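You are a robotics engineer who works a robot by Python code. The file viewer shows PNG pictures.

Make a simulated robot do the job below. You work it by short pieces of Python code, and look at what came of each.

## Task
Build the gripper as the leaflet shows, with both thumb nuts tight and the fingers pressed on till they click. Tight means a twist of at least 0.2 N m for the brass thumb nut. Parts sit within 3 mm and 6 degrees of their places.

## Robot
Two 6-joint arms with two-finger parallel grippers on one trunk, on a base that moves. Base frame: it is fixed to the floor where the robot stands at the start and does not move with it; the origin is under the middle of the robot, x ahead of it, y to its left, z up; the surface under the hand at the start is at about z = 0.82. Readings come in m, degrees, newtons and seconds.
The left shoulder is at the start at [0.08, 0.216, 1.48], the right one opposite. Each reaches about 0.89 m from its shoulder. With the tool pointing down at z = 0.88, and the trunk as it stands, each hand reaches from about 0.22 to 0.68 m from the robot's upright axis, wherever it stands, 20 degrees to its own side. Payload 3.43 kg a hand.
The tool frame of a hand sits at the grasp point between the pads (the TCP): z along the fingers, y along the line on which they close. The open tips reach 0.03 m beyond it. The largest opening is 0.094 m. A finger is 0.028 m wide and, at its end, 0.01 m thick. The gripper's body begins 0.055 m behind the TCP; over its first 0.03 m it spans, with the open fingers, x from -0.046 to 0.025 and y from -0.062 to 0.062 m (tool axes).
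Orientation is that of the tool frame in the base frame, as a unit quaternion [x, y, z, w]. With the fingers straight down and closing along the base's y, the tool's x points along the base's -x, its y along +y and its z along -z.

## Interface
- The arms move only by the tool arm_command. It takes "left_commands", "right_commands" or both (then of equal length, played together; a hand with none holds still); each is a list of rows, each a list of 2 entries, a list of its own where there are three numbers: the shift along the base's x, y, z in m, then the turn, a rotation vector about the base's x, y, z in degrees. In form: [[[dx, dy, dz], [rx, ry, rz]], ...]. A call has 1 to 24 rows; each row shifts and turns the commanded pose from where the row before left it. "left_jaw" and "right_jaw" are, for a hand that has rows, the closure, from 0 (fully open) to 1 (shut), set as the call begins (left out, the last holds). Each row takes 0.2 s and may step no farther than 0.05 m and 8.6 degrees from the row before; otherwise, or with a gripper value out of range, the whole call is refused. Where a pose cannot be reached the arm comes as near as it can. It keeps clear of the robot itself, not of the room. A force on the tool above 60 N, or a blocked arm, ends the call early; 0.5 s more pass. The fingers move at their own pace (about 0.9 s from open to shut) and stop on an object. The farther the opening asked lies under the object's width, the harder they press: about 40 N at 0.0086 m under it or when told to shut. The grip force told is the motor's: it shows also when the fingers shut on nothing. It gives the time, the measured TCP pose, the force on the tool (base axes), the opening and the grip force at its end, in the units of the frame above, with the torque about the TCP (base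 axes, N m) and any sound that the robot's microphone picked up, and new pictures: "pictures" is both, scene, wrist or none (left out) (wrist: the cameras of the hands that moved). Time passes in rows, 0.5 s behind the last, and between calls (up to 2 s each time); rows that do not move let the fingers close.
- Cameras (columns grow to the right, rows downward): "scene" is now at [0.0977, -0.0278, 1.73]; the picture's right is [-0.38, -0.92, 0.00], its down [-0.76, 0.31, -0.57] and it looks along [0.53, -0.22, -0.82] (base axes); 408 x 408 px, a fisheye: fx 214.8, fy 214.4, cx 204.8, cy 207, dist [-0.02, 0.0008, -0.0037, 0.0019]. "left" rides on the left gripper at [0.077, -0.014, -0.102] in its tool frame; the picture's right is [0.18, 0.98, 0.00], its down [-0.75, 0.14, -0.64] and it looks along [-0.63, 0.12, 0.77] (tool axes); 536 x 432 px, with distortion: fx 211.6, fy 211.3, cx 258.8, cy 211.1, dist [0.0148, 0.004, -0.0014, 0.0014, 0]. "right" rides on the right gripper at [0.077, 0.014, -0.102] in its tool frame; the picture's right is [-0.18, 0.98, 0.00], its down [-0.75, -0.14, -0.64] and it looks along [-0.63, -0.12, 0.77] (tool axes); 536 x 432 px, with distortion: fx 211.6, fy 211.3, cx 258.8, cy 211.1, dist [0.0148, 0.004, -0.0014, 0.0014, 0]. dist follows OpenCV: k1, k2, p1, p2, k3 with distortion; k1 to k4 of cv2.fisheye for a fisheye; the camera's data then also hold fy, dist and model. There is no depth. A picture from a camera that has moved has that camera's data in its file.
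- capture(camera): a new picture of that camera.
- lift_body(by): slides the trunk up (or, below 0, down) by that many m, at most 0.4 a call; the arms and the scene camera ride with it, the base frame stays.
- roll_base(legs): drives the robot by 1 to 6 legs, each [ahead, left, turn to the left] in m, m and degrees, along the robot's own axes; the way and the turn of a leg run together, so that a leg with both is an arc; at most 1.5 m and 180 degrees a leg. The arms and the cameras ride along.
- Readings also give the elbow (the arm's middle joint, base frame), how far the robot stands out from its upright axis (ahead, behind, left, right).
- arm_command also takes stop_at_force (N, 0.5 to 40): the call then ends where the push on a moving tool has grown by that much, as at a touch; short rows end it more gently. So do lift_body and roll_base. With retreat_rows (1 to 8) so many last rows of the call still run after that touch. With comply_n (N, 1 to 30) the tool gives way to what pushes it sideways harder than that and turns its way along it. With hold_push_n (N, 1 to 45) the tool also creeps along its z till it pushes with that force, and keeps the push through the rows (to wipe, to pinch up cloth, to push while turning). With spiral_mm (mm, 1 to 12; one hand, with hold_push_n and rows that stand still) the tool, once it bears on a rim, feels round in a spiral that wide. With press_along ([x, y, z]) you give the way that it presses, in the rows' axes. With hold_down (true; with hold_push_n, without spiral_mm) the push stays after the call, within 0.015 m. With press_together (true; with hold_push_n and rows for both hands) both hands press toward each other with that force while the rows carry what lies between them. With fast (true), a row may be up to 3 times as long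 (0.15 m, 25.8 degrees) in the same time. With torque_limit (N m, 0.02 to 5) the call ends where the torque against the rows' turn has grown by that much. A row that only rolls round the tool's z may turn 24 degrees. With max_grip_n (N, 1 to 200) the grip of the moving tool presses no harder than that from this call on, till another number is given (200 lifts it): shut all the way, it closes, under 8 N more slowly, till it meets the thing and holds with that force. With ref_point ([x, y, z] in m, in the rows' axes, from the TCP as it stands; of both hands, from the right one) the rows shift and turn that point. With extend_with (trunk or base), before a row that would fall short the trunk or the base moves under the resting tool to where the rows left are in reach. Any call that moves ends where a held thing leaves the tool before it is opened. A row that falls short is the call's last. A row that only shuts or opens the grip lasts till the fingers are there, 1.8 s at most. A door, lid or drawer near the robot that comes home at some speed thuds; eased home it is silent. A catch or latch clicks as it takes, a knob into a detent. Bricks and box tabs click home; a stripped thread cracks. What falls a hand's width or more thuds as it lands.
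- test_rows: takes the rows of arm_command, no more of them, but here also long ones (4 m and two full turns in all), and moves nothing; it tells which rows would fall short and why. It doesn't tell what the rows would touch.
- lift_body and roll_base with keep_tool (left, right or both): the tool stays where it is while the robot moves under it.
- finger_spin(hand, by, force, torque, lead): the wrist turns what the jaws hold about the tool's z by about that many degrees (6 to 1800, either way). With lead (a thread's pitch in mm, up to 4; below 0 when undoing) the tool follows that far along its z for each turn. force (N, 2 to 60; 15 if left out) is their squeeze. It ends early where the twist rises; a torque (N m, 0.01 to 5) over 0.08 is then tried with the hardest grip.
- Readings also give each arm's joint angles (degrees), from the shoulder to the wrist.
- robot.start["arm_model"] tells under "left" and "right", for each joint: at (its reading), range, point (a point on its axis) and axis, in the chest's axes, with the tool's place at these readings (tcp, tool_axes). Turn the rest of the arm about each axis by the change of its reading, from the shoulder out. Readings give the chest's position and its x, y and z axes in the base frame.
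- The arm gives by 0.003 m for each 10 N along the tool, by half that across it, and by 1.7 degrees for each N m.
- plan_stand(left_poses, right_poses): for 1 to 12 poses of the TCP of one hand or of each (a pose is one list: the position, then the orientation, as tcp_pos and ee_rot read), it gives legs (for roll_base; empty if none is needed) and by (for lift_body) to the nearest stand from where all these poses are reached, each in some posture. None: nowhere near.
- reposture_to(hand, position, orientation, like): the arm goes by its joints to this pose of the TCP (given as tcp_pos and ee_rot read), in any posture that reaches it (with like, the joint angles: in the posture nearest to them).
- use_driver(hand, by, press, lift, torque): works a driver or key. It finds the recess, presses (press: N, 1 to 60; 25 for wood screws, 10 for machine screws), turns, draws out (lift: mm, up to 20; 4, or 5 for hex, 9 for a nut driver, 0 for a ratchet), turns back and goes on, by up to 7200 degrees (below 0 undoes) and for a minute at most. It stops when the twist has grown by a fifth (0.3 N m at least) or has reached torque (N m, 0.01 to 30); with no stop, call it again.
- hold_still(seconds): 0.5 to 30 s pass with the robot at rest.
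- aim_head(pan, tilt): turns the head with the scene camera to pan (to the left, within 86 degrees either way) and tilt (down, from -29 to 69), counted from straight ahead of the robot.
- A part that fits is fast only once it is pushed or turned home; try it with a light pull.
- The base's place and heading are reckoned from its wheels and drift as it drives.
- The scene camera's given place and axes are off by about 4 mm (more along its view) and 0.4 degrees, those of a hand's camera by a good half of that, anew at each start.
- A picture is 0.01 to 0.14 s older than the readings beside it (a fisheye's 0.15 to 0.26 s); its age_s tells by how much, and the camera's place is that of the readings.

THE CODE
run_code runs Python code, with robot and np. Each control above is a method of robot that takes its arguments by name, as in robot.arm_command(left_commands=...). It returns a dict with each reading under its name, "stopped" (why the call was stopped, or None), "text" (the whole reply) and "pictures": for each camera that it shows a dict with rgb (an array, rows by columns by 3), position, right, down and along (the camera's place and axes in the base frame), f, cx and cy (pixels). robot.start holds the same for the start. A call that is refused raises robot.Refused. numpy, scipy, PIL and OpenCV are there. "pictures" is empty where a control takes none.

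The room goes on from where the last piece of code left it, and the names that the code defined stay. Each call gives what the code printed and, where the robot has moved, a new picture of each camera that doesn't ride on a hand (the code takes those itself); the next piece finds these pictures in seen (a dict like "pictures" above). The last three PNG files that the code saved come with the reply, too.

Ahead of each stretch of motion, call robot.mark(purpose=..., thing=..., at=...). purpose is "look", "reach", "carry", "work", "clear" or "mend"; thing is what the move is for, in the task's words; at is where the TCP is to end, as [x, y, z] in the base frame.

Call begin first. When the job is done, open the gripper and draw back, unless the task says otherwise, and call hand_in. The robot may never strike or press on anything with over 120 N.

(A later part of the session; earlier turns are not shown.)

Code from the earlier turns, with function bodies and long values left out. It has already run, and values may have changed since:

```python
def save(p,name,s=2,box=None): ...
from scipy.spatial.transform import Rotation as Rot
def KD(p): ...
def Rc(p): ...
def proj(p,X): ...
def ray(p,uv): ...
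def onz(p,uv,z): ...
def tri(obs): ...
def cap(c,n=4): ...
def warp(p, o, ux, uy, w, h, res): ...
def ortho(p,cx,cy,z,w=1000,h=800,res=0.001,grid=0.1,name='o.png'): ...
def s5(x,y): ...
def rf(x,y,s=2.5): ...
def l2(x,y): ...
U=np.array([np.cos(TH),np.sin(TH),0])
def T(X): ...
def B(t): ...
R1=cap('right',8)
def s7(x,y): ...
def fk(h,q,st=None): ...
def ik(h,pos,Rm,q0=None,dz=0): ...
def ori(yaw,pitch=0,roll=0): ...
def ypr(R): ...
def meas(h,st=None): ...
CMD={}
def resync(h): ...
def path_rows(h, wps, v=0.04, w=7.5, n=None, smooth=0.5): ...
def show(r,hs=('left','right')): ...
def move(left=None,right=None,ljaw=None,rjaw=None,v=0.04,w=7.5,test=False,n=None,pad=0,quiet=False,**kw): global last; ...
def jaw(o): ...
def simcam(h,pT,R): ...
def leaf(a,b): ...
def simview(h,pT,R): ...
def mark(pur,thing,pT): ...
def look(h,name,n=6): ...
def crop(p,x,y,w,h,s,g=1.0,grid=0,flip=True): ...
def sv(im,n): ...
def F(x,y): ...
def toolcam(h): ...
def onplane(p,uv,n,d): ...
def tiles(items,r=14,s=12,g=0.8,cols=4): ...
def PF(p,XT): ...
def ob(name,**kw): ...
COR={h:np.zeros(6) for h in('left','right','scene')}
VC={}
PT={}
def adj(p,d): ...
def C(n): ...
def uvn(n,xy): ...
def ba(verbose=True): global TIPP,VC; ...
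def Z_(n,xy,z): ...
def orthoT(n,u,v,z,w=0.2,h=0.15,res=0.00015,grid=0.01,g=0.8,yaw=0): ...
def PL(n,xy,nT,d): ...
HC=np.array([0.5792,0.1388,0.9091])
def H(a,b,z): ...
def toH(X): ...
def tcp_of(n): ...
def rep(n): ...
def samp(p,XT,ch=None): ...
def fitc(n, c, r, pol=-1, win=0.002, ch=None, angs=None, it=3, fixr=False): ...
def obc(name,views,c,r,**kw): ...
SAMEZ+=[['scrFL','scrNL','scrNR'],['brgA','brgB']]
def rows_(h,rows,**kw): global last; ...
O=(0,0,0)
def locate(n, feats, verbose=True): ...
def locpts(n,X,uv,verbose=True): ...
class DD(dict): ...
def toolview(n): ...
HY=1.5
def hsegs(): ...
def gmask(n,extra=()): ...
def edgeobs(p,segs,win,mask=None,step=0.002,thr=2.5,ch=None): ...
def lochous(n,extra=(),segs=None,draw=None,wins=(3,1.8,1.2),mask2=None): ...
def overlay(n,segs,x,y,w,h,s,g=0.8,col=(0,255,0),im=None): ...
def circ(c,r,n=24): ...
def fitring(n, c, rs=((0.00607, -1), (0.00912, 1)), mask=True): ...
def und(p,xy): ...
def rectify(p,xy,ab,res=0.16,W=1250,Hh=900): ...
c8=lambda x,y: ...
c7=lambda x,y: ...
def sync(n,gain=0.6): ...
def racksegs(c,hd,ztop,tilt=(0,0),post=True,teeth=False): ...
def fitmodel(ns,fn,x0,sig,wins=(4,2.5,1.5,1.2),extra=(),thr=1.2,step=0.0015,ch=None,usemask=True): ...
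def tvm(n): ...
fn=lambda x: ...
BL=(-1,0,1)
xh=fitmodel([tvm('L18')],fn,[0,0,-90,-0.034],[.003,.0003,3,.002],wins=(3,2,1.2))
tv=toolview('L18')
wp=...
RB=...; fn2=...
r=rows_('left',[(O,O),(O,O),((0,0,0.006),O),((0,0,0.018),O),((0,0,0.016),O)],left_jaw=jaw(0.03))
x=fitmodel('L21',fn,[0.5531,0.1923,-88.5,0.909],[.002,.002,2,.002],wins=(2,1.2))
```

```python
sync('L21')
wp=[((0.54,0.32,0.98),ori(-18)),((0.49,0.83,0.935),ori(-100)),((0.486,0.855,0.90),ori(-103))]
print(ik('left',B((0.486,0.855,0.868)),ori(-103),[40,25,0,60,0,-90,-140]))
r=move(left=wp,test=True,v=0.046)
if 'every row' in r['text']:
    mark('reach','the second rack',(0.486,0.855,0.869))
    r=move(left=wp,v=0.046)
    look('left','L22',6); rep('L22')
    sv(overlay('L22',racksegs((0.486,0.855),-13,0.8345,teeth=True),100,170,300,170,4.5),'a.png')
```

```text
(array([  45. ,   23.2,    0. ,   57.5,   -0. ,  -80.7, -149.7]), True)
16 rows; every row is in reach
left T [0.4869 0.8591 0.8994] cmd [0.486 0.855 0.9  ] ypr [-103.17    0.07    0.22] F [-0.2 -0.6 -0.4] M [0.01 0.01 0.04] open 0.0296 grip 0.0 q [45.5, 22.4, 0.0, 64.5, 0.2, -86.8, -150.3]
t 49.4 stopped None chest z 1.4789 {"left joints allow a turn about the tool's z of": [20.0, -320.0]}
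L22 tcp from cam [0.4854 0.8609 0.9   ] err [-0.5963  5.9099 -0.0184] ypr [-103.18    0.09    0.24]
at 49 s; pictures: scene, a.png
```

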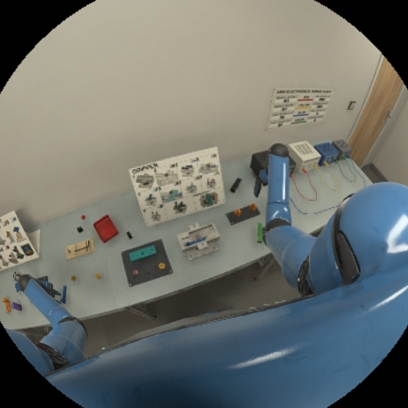

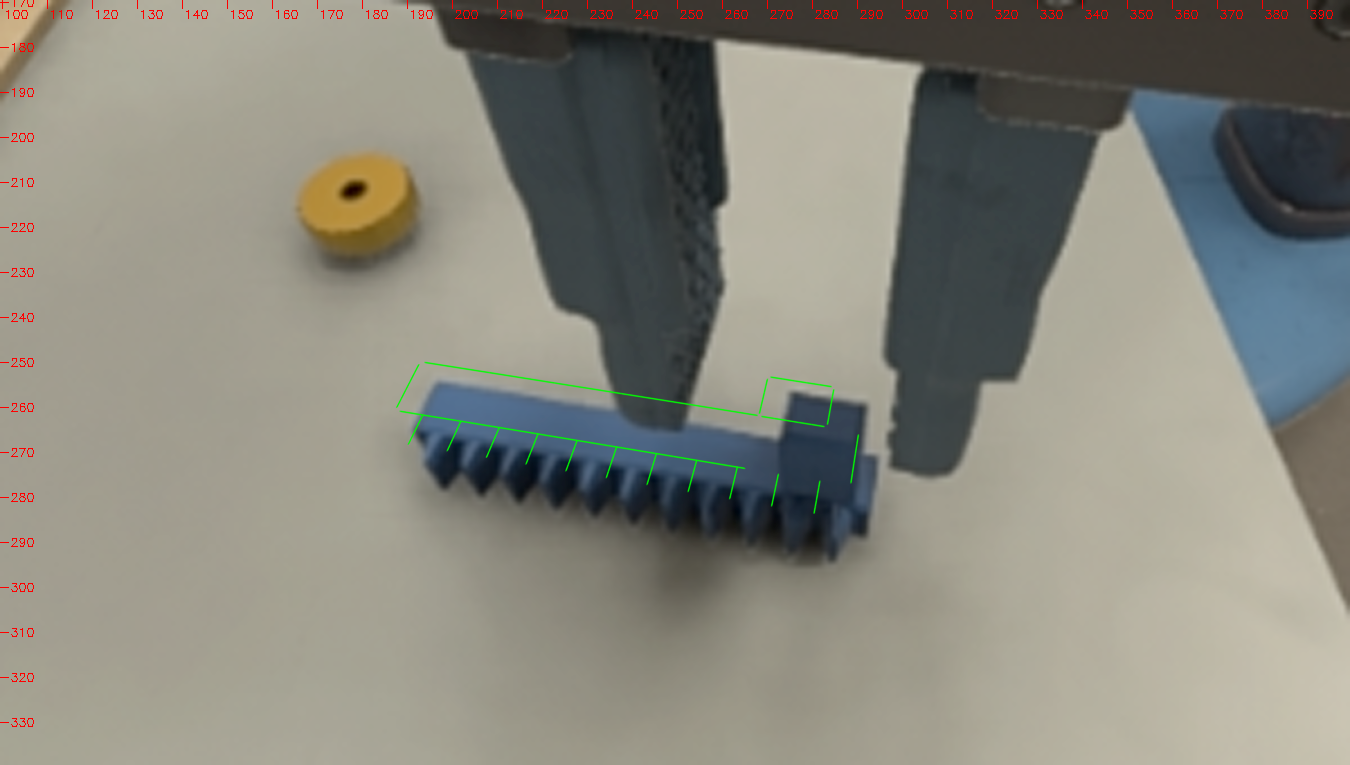

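```python
def racksegs(c,hd,ztop,tilt=(0,0),post=True,teeth=False,side=1):
    R=Rot.from_euler('ZYX',[hd,tilt[0],tilt[1]],degrees=True).as_matrix(); o=np.array([c[0],c[1],ztop])
    f=lambda s,t,z:o+R@np.array([s,t,z])*1e-3
    S=[(f(9,-5.65,0),f(78,-5.65,0)),(f(9,5.65,0),f(78,5.65,0)),(f(79.2,-5,0),f(79.2,5,0)),(f(-10.2,-5,0),f(-10.2,5,0))]
    if post: S+=[(f(-6,5*side,18.5),f(6,5*side,18.5)),(f(7,-4,18.5),f(7,4,18.5)),(f(-7,-4,18.5),f(-7,4,18.5))]
    if teeth: S+=[(f(34.5+7.854*k,5.65,0),f(34.5+7.854*k,11.2,0)) for k in range(-5,6)]
    return S
q=Z_('L22',[(196.3,254.2),(294.5,271)],0.8345); print(q,np.linalg.norm(q[0]-q[1]))
x=fitmodel('L22',fn,[0.483,0.861,-13.3,0.8345],[.004,.004,2,.0005],wins=(2.5,1.5,1.2))
sv(overlay('L22',racksegs(x[:2],x[2],x[3],teeth=True),160,195,150,110,9,g=0.7),'a.png')
print(tri([(C('L1'),F(101,334.4)),(C('L22'),F(178,211.5))]), T(tri([(C('L1'),F(101,334.4)),(C('L22'),F(178,211.5))])[0]))
print(T(tri([(C('L1'),F(35.5,355.3)),(C('L22'),F(196.3,254.2))])[0]))
```

```text
[[0.5577 0.8365 0.8345]
 [0.471  0.8574 0.8345]] 0.08919332100587946
fit [  0.4816   0.8602 -13.3869   0.8346] n 98 med 0.17
(array([0.9542, 0.2195, 0.8331]), [array([ 0.4, -1.6]), array([ 1.6, -0.1])]) [0.5899 0.7815 0.8331]
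[0.5604 0.8347 0.8313]
at 49 s; pictures: a.png
```

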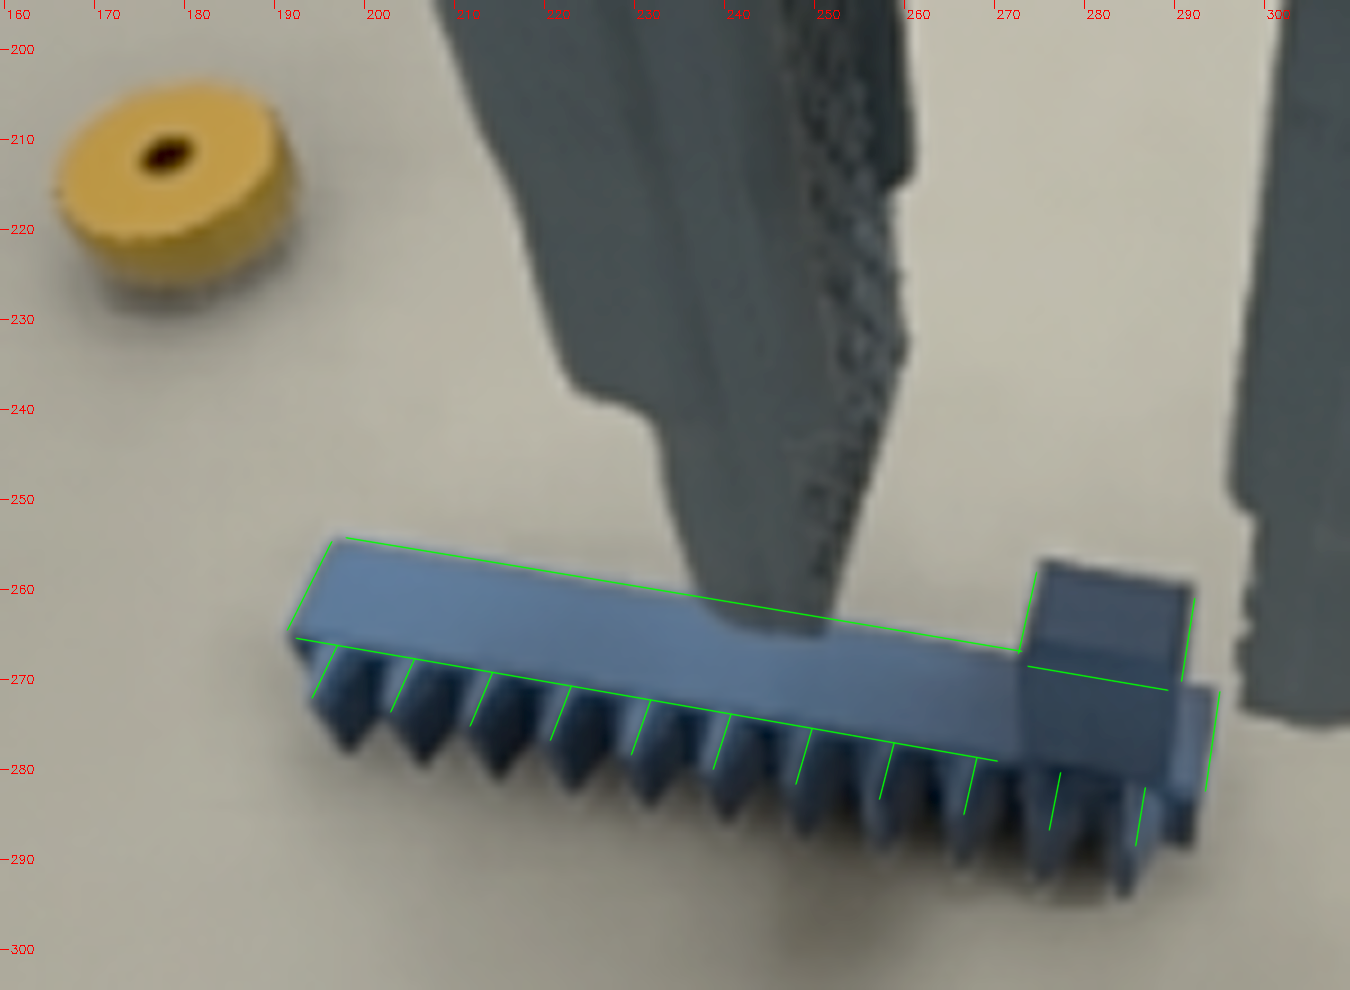

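```python
sync('L22',1.0)
r=move(left=[((0.4816,0.8602,0.886),ori(-103.4)),((0.4816,0.8602,0.869),ori(-103.4))],v=0.014)
r=rows_('left',[(O,O)],left_jaw=1,max_grip_n=35)
look('left','L23',6); rep('L23')
fnb=lambda x:racksegs(x[:2],x[2],x[3],side=-1)
xh=fitmodel([tvm('L23')],fnb,[0,0,90,-0.0345],[.003,.0002,3,.002],wins=(3,2,1.2))
sv(overlay(toolview('L23'),racksegs(xh[:2],xh[2],xh[3],teeth=True,side=-1),165,205,150,85,9,g=0.6),'a.png')
```

```text
left T [0.4838 0.8559 0.868 ] cmd [0.4816 0.8602 0.869 ] ypr [-103.02   -0.07   -0.22] F [-0.  -0.3 -0.6] M [ 0.02 -0.02 -0.02] open 0.0296 grip 0.0 q [45.2, 23.0, 0.0, 57.9, -0.3, -80.9, -150.0]
t 50.5 stopped None chest z 1.4789 {"left joints allow a turn about the tool's z of": [20.0, -320.0]}
left T [0.4833 0.8563 0.8684] cmd [0.4816 0.8602 0.869 ] ypr [-103.02   -0.07   -0.22] F [-0.7 -0.3 -0.7] M [-0.01  0.   -0.01] open 0.0128 grip 28.8 q [45.3, 22.9, 0.0, 58.1, -0.3, -81.0, -150.0]
t 52.3 stopped None chest z 1.4789 {'left_mean force': [0.02, 0.0, 0.04], 'right_mean force': [-0.12, 0.06, 0.12], "left joints allow a turn about the tool's z of": [20.0, -320.0]}
L23 tcp from cam [0.4825 0.8573 0.8674] err [ 0.9208 -2.8556 -1.6131] ypr [-103.12   -0.04   -0.27]
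fit [-0.0031  0.     89.8156 -0.0337] n 67 med 0.19
at 52 s; pictures: scene, a.png
```

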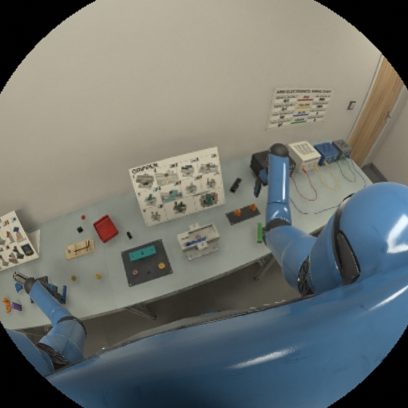

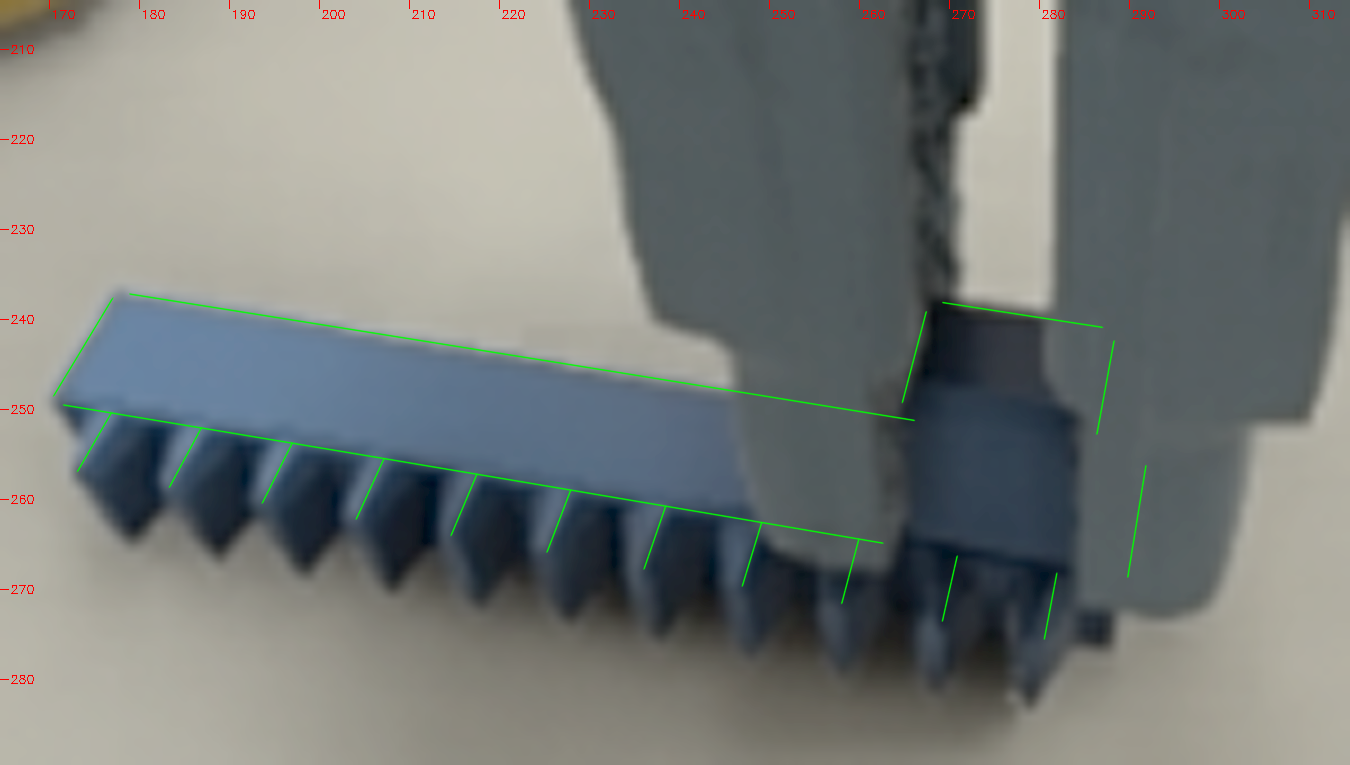

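```python
for dz in (0,-0.04,-0.06,-0.08):
    print(dz,ik('left',B(H(0.0274,-0.0543,0.941)),ori(1.7),[-40,40,0,40,0,-80,40],dz),ik('right',CMD['right'][0],CMD['right'][1],None,dz),ik('left',B((0.55,0.33,0.99)),ori(-20),[-20,20,0,80,0,-100,0],dz))
sv(np.hstack([crop(R1,325,300,120,80,6,0.8,10),crop(R2,145,270,135,80,6,0.8,10)]),'a.png')
sv(crop(L3,385,190,151,100,8,0.8,10),'b.png')
```

```text
0 (array([-44.3,  55.4,   0. ,  12.5,   0. , -65. ,  44.3]), False) (array([  32.1,   31.5,    0. ,   73.3,    0. , -104.8,  -30.4]), True) (array([ -25.3,   13.1,    0. ,   94.4,   -0. , -107.5,    3.6]), True)
-0.04 (array([-44.3,  56.3,   0. ,  17.7,   0. , -74. ,  44.3]), True) (array([  32.1,   32.9,    0. ,   78.3,    0. , -111.2,  -30.4]), True) (array([ -25.3,   14.7,    0. ,   99.6,   -0. , -114.3,    3.6]), True)
-0.06 (array([-44.3,  51.6,   0. ,  31.2,   0. , -82.7,  44.3]), True) (array([  32.1,   33.8,    0. ,   80.3,    0. , -114.2,  -30.4]), True) (array([ -25.3,   15.7,    0. ,  101.9,   -0. , -117.7,    3.6]), False)
-0.08 (array([-44.3,  49.9,   0. ,  38. ,   0. , -88. ,  44.3]), True) (array([  32.1,   34.9,    0. ,   82.2,    0. , -117.1,  -30.4]), False) (array([ -25.3,   16.9,    0. ,  104. ,   -0. , -121. ,    3.6]), False)
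at 52 s; pictures: a.png, b.png
```

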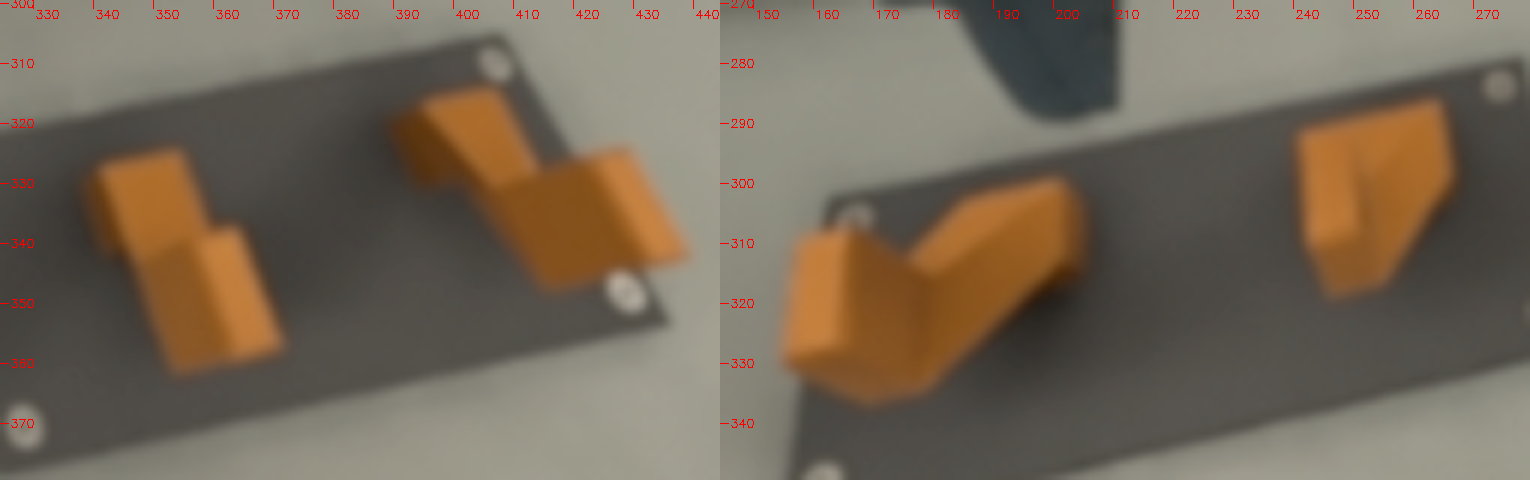

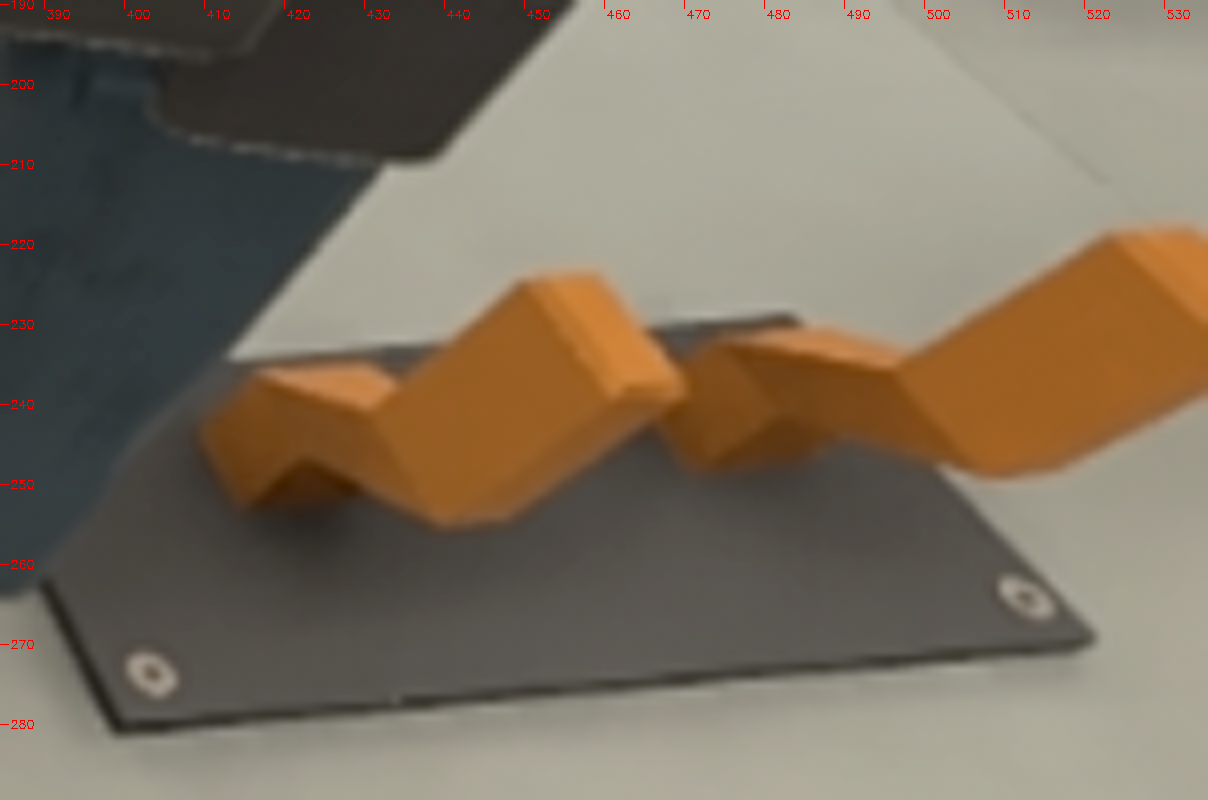

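```python
obc('fNL',['L3'],Z_('L3',[(403.4,273.6)],0.8275)[0],0.0036)
obc('fNR',['L3'],Z_('L3',[(512.7,264)],0.8275)[0],0.0036)
for k,n,xy in [('fNL','R1',(328.6,370.6)),('fNR','R1',(428.8,348.2)),('fFR','R1',(407,310)),('fFL','R1',(316.6,328)),('fNL','R2',(161.3,350)),('fNR','R2',(282.5,321.3)),('fFR','R2',(274.3,283.8)),('scrFR','R1',(51.5,400.5)),('scrFR','L3',(137.5,272)),('scrFR','L19',(218,217.7))]:
    obc(k,[n],Z_(n,[xy],0.8275)[0],0.0036)
ob('f1top',L3=(459.7,230.8),R1=(364.5,348.3),R2=(160.8,318.3)); ob('f2top',R1=(430.7,333.5),R2=(245.3,299.7))
ob('studF',R1=(149,400)); ob('earFR',R1=(181,378.3))
SAMEZ[2]=['scrFL','scrNL','scrNR','scrFR','fNL','fNR','fFR']
VCkeep=dict(VC); ba(False); 
for k in VCkeep:
    if k not in VC: VC[k]=VCkeep[k]
for k in ('f1top','f2top','fNL','fNR','fFR','studF','studN','scrFR','pinTop','brgB','covC','covHR'): print(k,PT[k])
print(VC['R1'],VC['R2'])
```

```text
fNL L3 [ 0.6271 -0.053   0.8275] d=7.39 e=0.09
fNR L3 [ 0.6313 -0.2071  0.8275] d=7.47 e=0.14
fNL R1 [ 0.6237 -0.055   0.8275] d=8.01 e=0.16
fNR R1 [ 0.6279 -0.208   0.8275] d=8.09 e=0.19
fFR R1 [ 0.6813 -0.2061  0.8275] d=7.86 e=0.06
fFL R1 [ 0.6774 -0.0535  0.8275] d=8.19 e=0.08
fNL R2 [ 0.6251 -0.0574  0.8275] d=7.85 e=0.17
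fNR R2 [ 0.629  -0.2097  0.8275] d=7.81 e=0.06
fFR R2 [ 0.682  -0.2084  0.8275] d=7.77 e=0.08
scrFR R1 [0.6532 0.3011 0.8275] d=8.18 e=0.31
scrFR L3 [0.6565 0.3032 0.8275] d=7.33 e=0.08
scrFR L19 [0.6568 0.3031 0.8275] d=7.33 e=0.08
cor {'left': array([-0.44, -1.98,  1.15, -0.01,  0.22,  0.15]), 'right': array([ 3.92,  1.67,  0.03, -0.1 , -0.14, -0.09]), 'scene': array([-0.,  0.,  0.,  0., -0., -0.])} tip [13.6262  0.2988 28.6128]
f1top [ 0.6372 -0.0824  0.9075]
f2top [ 0.6395 -0.1661  0.9085]
fNL [ 0.6274 -0.0535  0.8271]
fNR [ 0.6314 -0.207   0.8271]
fFR [ 0.6851 -0.2053  0.8271]
studF [0.628  0.1396 0.9286]
studN [0.5319 0.1372 0.9286]
scrFR [0.6571 0.3032 0.8271]
pinTop [0.5242 0.3299 0.8635]
brgB [0.5363 0.455  0.8331]
covC [0.6126 0.3996 0.8386]
covHR [0.6139 0.3515 0.8424]
[ 0.3213  0.6147  1.0747 -0.0295 -0.0512 -0.0072] [ 0.2711 -0.0431 -0.4217  0.0113  0.022  -0.0018]
at 52 s; pictures: none, as the robot has not moved
```

```python
COR['left']=np.array([-0.21,-1.7,0.91,0.03,0.14,0.13])
for k in VCkeep:
    if k[0]=='L': VC[k]=VCkeep[k]
PT['pinTop']=np.array([0.5242,0.3299,0.8639]);PT['brgB']=np.array([0.5363,0.4549,0.8335]);PT['scrNL']=np.array([0.4882,0.4933,0.8275]);PT['scrNR']=np.array([0.4933,0.2996,0.8275]);PT['scrFL']=np.array([0.6517,0.4974,0.8274]);PT['scrFR']=np.array([0.6566,0.3032,0.8275])
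PT['covC']=np.array([0.6124,0.3995,0.8391]);PT['covHR']=np.array([0.6138,0.3514,0.8428])
sync('L23',0.8)
wp=[((0.483,0.85,0.91),ori(-101)),((0.57,0.33,1.0),ori(-25)),(H(0.0274,-0.0543,1.035),ori(1.7))]
r=move(left=wp,test=True,v=0.046)
if 'every row' in r['text']:
    mark('carry','the second rack',H(0.0274,-0.0543,0.943))
    r=move(left=wp,v=0.046)
    r=robot.lift_body(by=-0.065); last=r
    for h in CMD: CMD[h]=(CMD[h][0]-[0,0,0.065],CMD[h][1])
    show(r)
    RB2=[(-.005,.016,-.012,.081,.013,.05)]
    look('left','L24',6); lochous('L24',RB2); print(toH(tcp_of('L24')[0]))
    xh2=fitmodel([tvm('L24')],fnb,xh,[.003,.0002,3,.0005],wins=(2,1.2))
    sv(overlay('L24',hsegs(),80,190,270,170,5),'a.png')
```

```text
19 rows; every row is in reach
left T [0.6099 0.0827 1.0377] cmd [0.6082 0.0853 1.035 ] ypr [ 1.83 -0.11 -0.04] F [-0.  -0.3  0.9] M [0. 0. 0.] open 0.0128 grip 28.2 q [-44.3, 50.4, 0.0, 40.1, 0.1, -90.7, 44.4]
t 56.8 stopped None chest z 1.4794 {"left joints allow a turn about the tool's z of": [210.0, -120.0]}
left T [0.6103 0.081  0.9747] cmd [0.6082 0.0853 0.97  ] ypr [ 1.83 -0.11 -0.04] F [-0.3  0.7  0.4] M [-0.01  0.01  0.  ] open 0.0128 grip 28.1 q [-44.3, 50.3, 0.0, 40.6, 0.1, -90.9, 44.4]
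right T [ 0.6314 -0.2     0.9668] cmd [ 0.63  -0.2    0.965] ypr [-0.13  0.04 -0.11] F [-0.  -0.1  0.2] M [ 0.   -0.04 -0.04] open 0.094 grip 0.0 q [32.0, 31.5, 0.0, 73.5, -0.1, -104.9, -30.3]
t 58.1 stopped None chest z 1.414 {}
L24 edges 314 med res 0.20 vc [ 0.22  0.13 -1.79  0.02  0.04  0.  ]
L24 tcp from cam [0.6087 0.0821 0.9741] err [ 0.537  -3.198   4.1478] ypr [ 1.8  -0.17  0.06]
[[ 0.0279 -0.0575  0.9741]]
fit [-0.0031  0.     89.7785 -0.0338] n 68 med 0.12
at 58 s; pictures: scene, a.png
```

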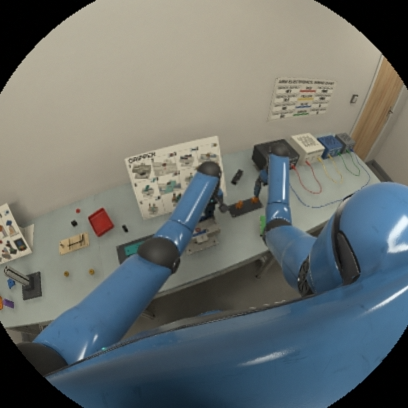

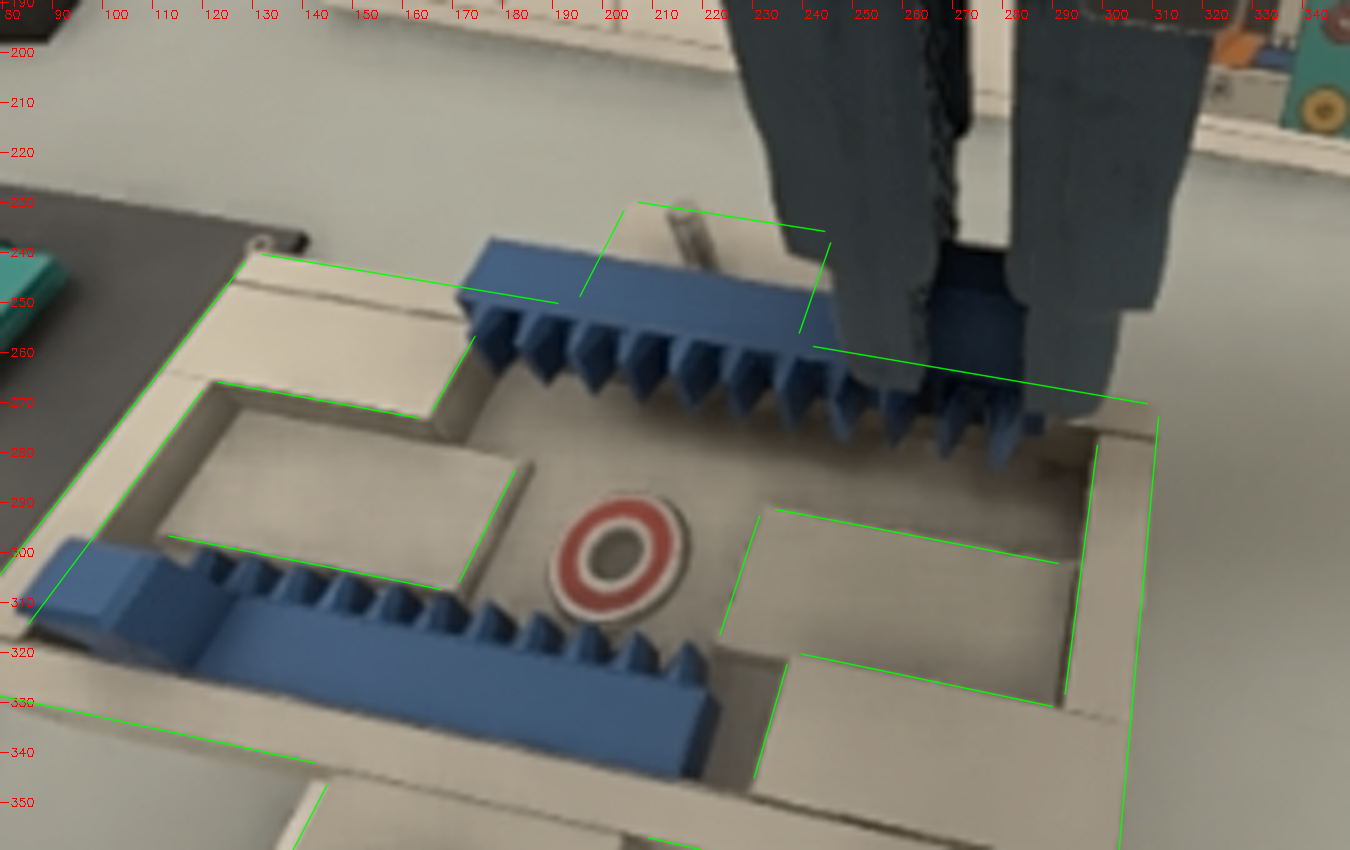

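```python
x=fitmodel('L24',fn,[0.5531,0.1923,-88.5,0.909],[.002,.002,2,.002],wins=(2,1.2)); print('near rack',toH([x[0],x[1],x[3]]))
x=fitmodel(['L24','L21'],fn,x,[.002,.002,2,.002],wins=(2,1.2)); print('near rack',toH([x[0],x[1],x[3]]))
r=rows_('left',[((-0.0008,0.0018,-0.005),O),((0,0,-0.006),O),((0,0,-0.003),O)])
look('left','L25',4); lochous('L25',RB2)
def held(n,pt):
    t,R=tcp_of(n); return t+T(R@ori(0).T@B(pt))
print(toH(held('L25',[-0.0031,0,-0.047])),toH(held('L25',[-0.0028,0.079,-0.047])))
```

```text
fit [  0.5529   0.1915 -88.6574   0.9119] n 118 med 0.34
near rack [[-0.0251  0.0533  0.9119]]
fit [  0.5529   0.1926 -88.5922   0.9105] n 223 med 0.29
near rack [[-0.0251  0.0544  0.9105]]
left T [0.6107 0.0846 0.9576] cmd [0.6074 0.0871 0.956 ] ypr [ 1.83 -0.11 -0.04] F [-0.1  0.2 -0.1] M [ 0.   -0.04  0.02] open 0.0128 grip 28.4 q [-44.2, 50.4, 0.0, 37.5, 0.1, -88.1, 44.3]
t 59.2 stopped None chest z 1.414 {"left joints allow a turn about the tool's z of": [210.0, -120.0]}
L25 edges 314 med res 0.19 vc [ 0.19 -1.34 -1.83  0.04  0.02  0.02]
L25 tcp from cam [0.6085 0.0843 0.9591] err [ 1.126  -2.8225  3.0856] ypr [ 1.81 -0.19 -0.04]
[[ 0.0244 -0.0554  0.9121]] [[0.0243 0.0236 0.912 ]]
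at 59 s; pictures: scene
```

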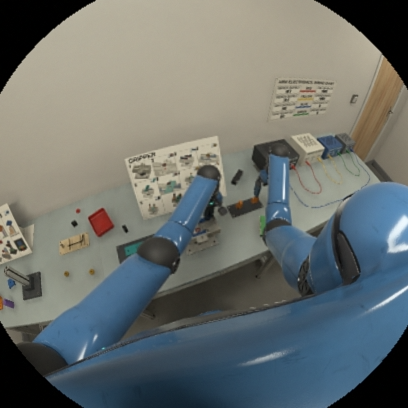

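```python
r=rows_('left',[((-0.0004,0.0008,-0.002),O),((0,0,-0.002),O),((0,0,-0.003),O),((0,0,-0.003),O),((0,0,-0.003),O)]+[((0,0,-0.0012),O)]*8,stop_at_force=3)
look('left','L26',4); lochous('L26',RB2)
print(toH(held('L26',[-0.0031,0,-0.0338])),toH(held('L26',[-0.0028,0.079,-0.0338])))
sv(overlay('L26',hsegs(),60,195,260,140,5.5),'a.png')
sv(tiles([(L21,371.3,290.7),(L24,220.7,327.3),(L20,390.5,268),(L26,214,295)]),'b.png')
```

```text
left T [0.6085 0.0846 0.9439] cmd [0.6094 0.085  0.9438] ypr [ 1.83 -0.11 -0.04] F [0.1 0.3 1.5] M [ 0.    0.04 -0.01] open 0.0128 grip 28.2 q [-44.2, 51.2, 0.0, 33.3, 0.1, -84.6, 44.3]
t 61.7 stopped stopped in row 10 (left hand): the force on the tool changed by as much as was asked; the commanded pose now lies on the row's line, as far along as the tool got chest z 1.414 {"left joints allow a turn about the tool's z of": [210.0, -120.0], 'stopped in row 10 (left hand)': "the force on the tool changed by as much as was asked; the commanded pose now lies on the row's line, as far along as the tool got"}
L26 edges 303 med res 0.20 vc [ 0.09 -1.04 -1.18  0.03  0.02 -0.04]
L26 tcp from cam [0.6076 0.0847 0.9441] err [-1.7701 -0.2419  0.2391] ypr [ 1.81 -0.23  0.06]
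[[ 0.0236 -0.0549  0.9103]] [[0.0234 0.0241 0.9104]]
at 62 s; pictures: scene, a.png, b.png
```

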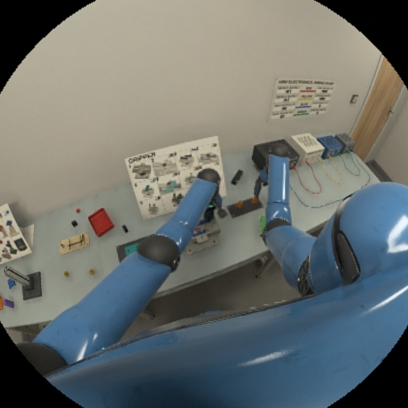

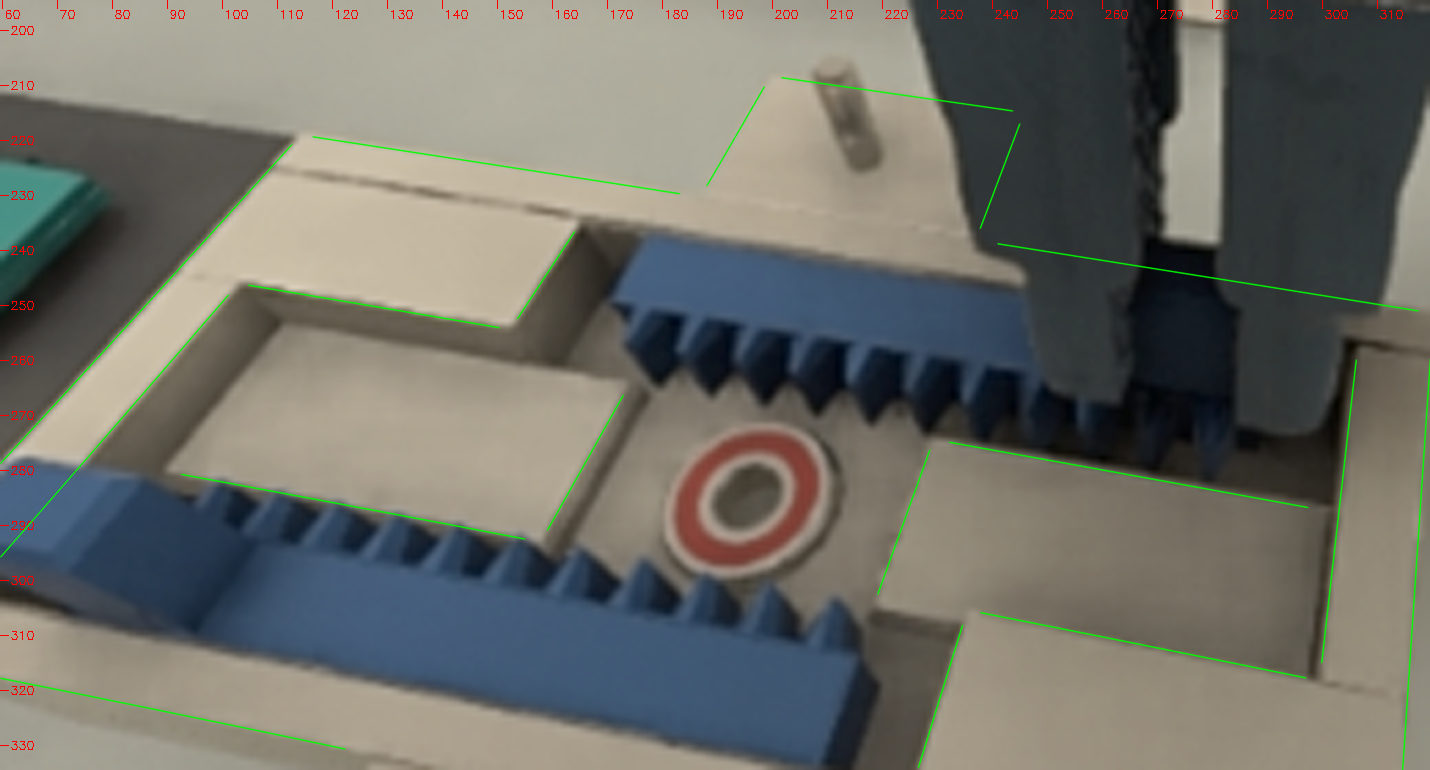

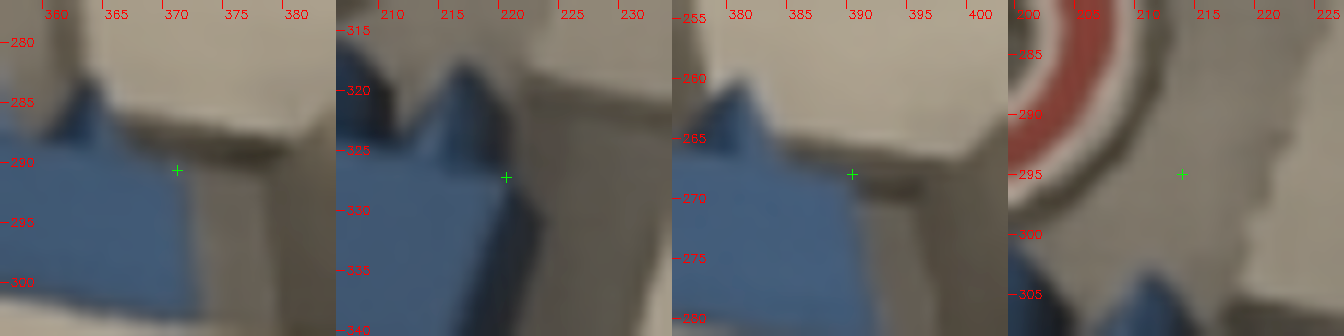

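```python
X,e=tri([(C('L21'),F(372,290.7)),(C('L24'),F(220.7,327.3)),(C('L26'),F(215.7,313))]); print(toH(T(X)),e)
mark('clear','the second rack',H(0.0274,-0.0543,0.985))
sync('L26')
r=rows_('left',[(O,O),(O,O),((0,0,0.006),O),((0,0,0.018),O),((0,0,0.016),O)],left_jaw=jaw(0.03))
look('left','L27',6); lochous('L27')
fnp=lambda x:racksegs(x[:2],x[2],x[3],post=False)
x1=fitmodel(['L27','L21'],fnp,[0.5531,0.1923,-88.5,0.909],[.002,.002,2,.002],wins=(2,1.2)); print(toH([x1[0],x1[1],x1[3]]))
x2=fitmodel('L27',fnp,np.r_[H(0.0236,-0.0549,0)[:2],91.5,x1[3]],[.002,.002,2,.0002],wins=(1.5,1.2),ch=BL); print(toH([x2[0],x2[1],x2[3]]))
sv(overlay('L27',racksegs(x1[:2],x1[2],x1[3],teeth=True)+racksegs(x2[:2],x2[2],x2[3],teeth=True,side=-1),80,235,240,125,6,g=0.7),'a.png')
sv(orthoT('L27',HC[0],HC[1],0.909,0.16,0.09,0.00012,yaw=HY),'b.png')
```

```text
[[-0.0186 -0.025   0.909 ]] [array([0.1, 0.4]), array([-0.1,  0.1]), array([ 0.1, -0.7])]
left T [0.61   0.0845 0.9836] cmd [0.6083 0.0848 0.984 ] ypr [ 1.83 -0.11 -0.04] F [-0.3  0.2 -0.2] M [-0.01 -0.02  0.02] open 0.03 grip 0.0 q [-44.2, 49.4, 0.0, 44.1, 0.1, -93.6, 44.3]
t 63.5 stopped None chest z 1.414 {"left joints allow a turn about the tool's z of": [210.0, -120.0]}
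L27 edges 358 med res 0.20 vc [ 0.89  0.3  -1.89  0.01  0.04  0.05]
L27 tcp from cam [0.608  0.0843 0.984 ] err [-0.2966 -0.5135  0.0439] ypr [ 1.84 -0.18  0.05]
fit [  0.5529   0.1925 -88.4746   0.9099] n 189 med 0.21
[[-0.0251  0.0543  0.9099]]
fit [ 0.6047  0.0851 91.7052  0.9099] n 95 med 0.18
[[ 0.0239 -0.0545  0.9099]]
at 63 s; pictures: scene, a.png, b.png
```

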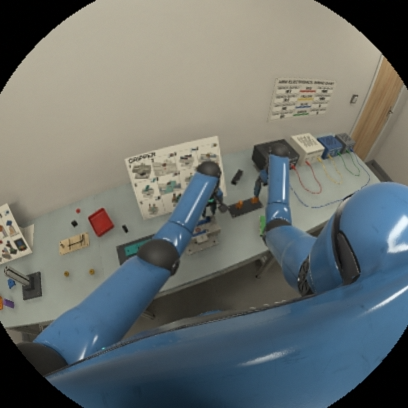

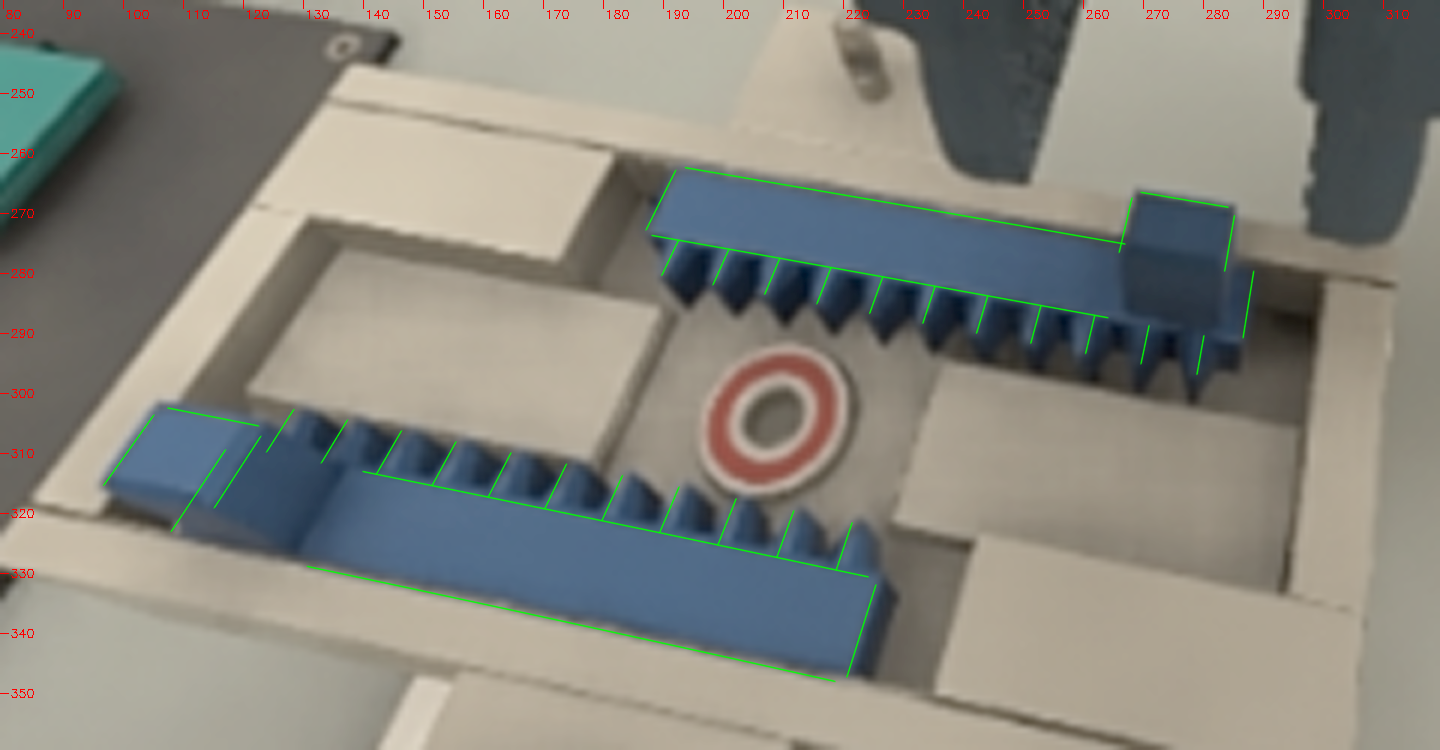

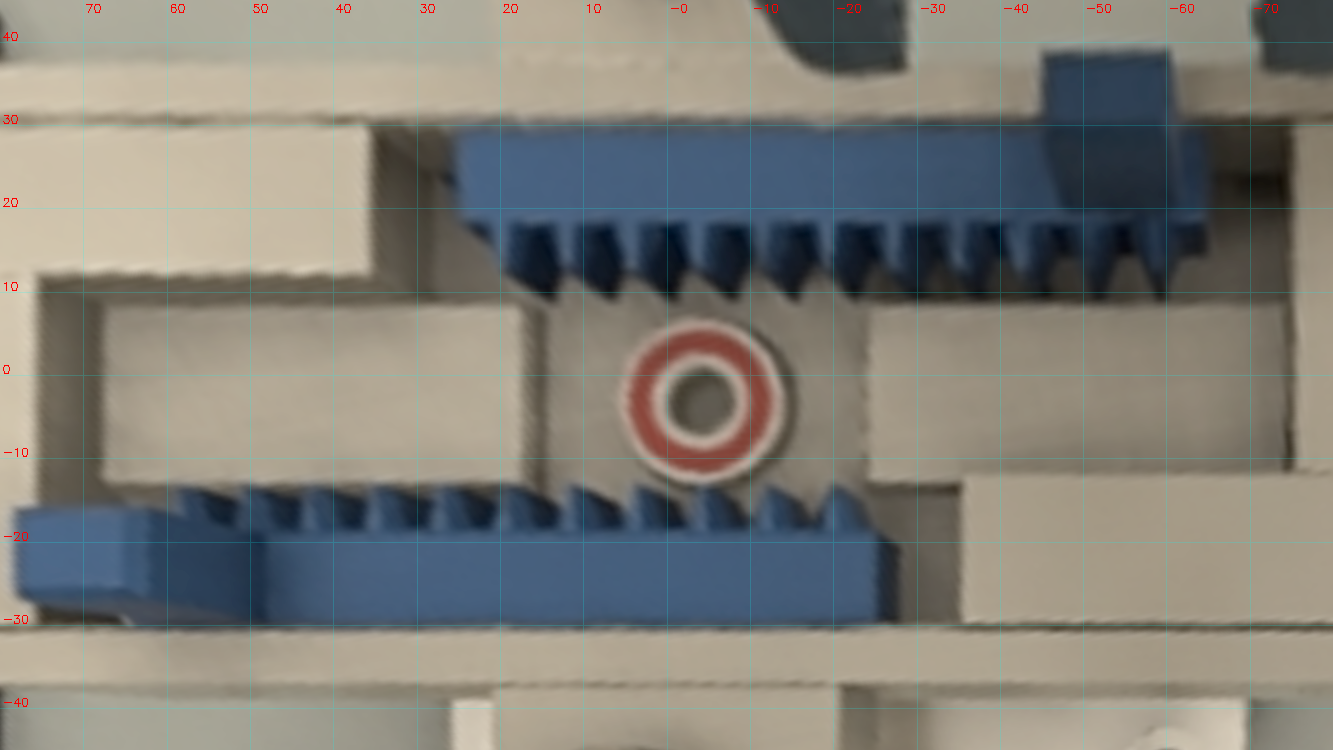

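```python
for a,b in [((328,298.5),(363,252.3)),((364.8,320.6),(419,278.7)),((351.5,336.3),(405.5,298.3)),((341,335.7),(389.3,298))]:
    X,e=tri([(C('L4'),F(*a)),(C('L5'),F(*b))]); d=T(X)-PT['pinTop']; print(T(X),np.hypot(*d[:2]),np.degrees(np.arctan2(d[1],d[0])),e)
def phase(p,c,rs=(0.0135,0.0145,0.0155),mask=None,rng=None):
    a=np.radians(np.arange(0,360,1.)) if rng is None else np.radians(np.arange(*rng,1.))
    I=np.mean([samp(p,np.array(c)+r*np.c_[np.cos(a),np.sin(a),0*a],(1,1,0)) for r in rs],0)
    z=((I-I.mean())*np.exp(12j*a)).mean(); return np.degrees(np.angle(z))/12,abs(z)
for z in (0.848,0.850,0.852):
    print(z,[phase(C(n),(0.5242,0.3299,z)) for n in('L4','L5','L7')],[fitc(n,(0.5242,0.3299,z),0.0115,ch=(1,1,0))[:2] for n in('L4','L7')])
sv(np.hstack([orthoT(n,0.5242,0.3299,0.850,0.05,0.05,0.0001,yaw=0.001) for n in('L4','L5','L21')]),'a.png')
sv(crop(L21,70,250,110,80,10,0.6,10),'b.png')
```

```text
[0.5396 0.3393 0.8445] 0.018042858837406084 31.27577379119948 [array([0.2, 0.2]), array([-0.3, -0.2])]
[0.5187 0.3121 0.8449] 0.01866579715103725 -107.12084227350836 [array([0.2, 0.3]), array([-0.4, -0.3])]
[0.5068 0.3285 0.849 ] 0.017474879668423596 -175.303699619798 [array([-0., -0.]), array([0., 0.])]
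[0.5081 0.3363 0.8473] 0.017306994900466607 158.28773181885143 [array([-0., -0.]), array([0., 0.])]
0.848 [(np.float64(8.488834474833082), np.float64(45.13150076272161)), (np.float64(8.189229944344552), np.float64(30.700114094523368)), (np.float64(8.278452047534952), np.float64(27.531079791383554))] [(array([0.524 , 0.3299, 0.848 ]), np.float64(0.011876857335220996)), (array([0.5239, 0.3304, 0.848 ]), np.float64(0.011834416030826808))]
0.85 [(np.float64(8.466020565913334), np.float64(35.438302754345465)), (np.float64(7.214929747882074), np.float64(5.464007948313332)), (np.float64(9.241221362952109), np.float64(0.9506500173117933))] [(array([0.5235, 0.3306, 0.85  ]), np.float64(0.011754597975594507)), (array([0.5229, 0.3317, 0.85  ]), np.float64(0.011620578403188215))]
0.852 [(np.float64(8.484187478296732), np.float64(16.47715060310879)), (np.float64(-6.671527814056195), np.float64(12.250670087008524)), (np.float64(-6.49166721145411), np.float64(10.824637723893892))] [(array([0.523 , 0.3312, 0.852 ]), np.float64(0.011631097156929313)), (array([0.5226, 0.3315, 0.852 ]), np.float64(0.012472681315066594))]
at 63 s; pictures: a.png, b.png
```

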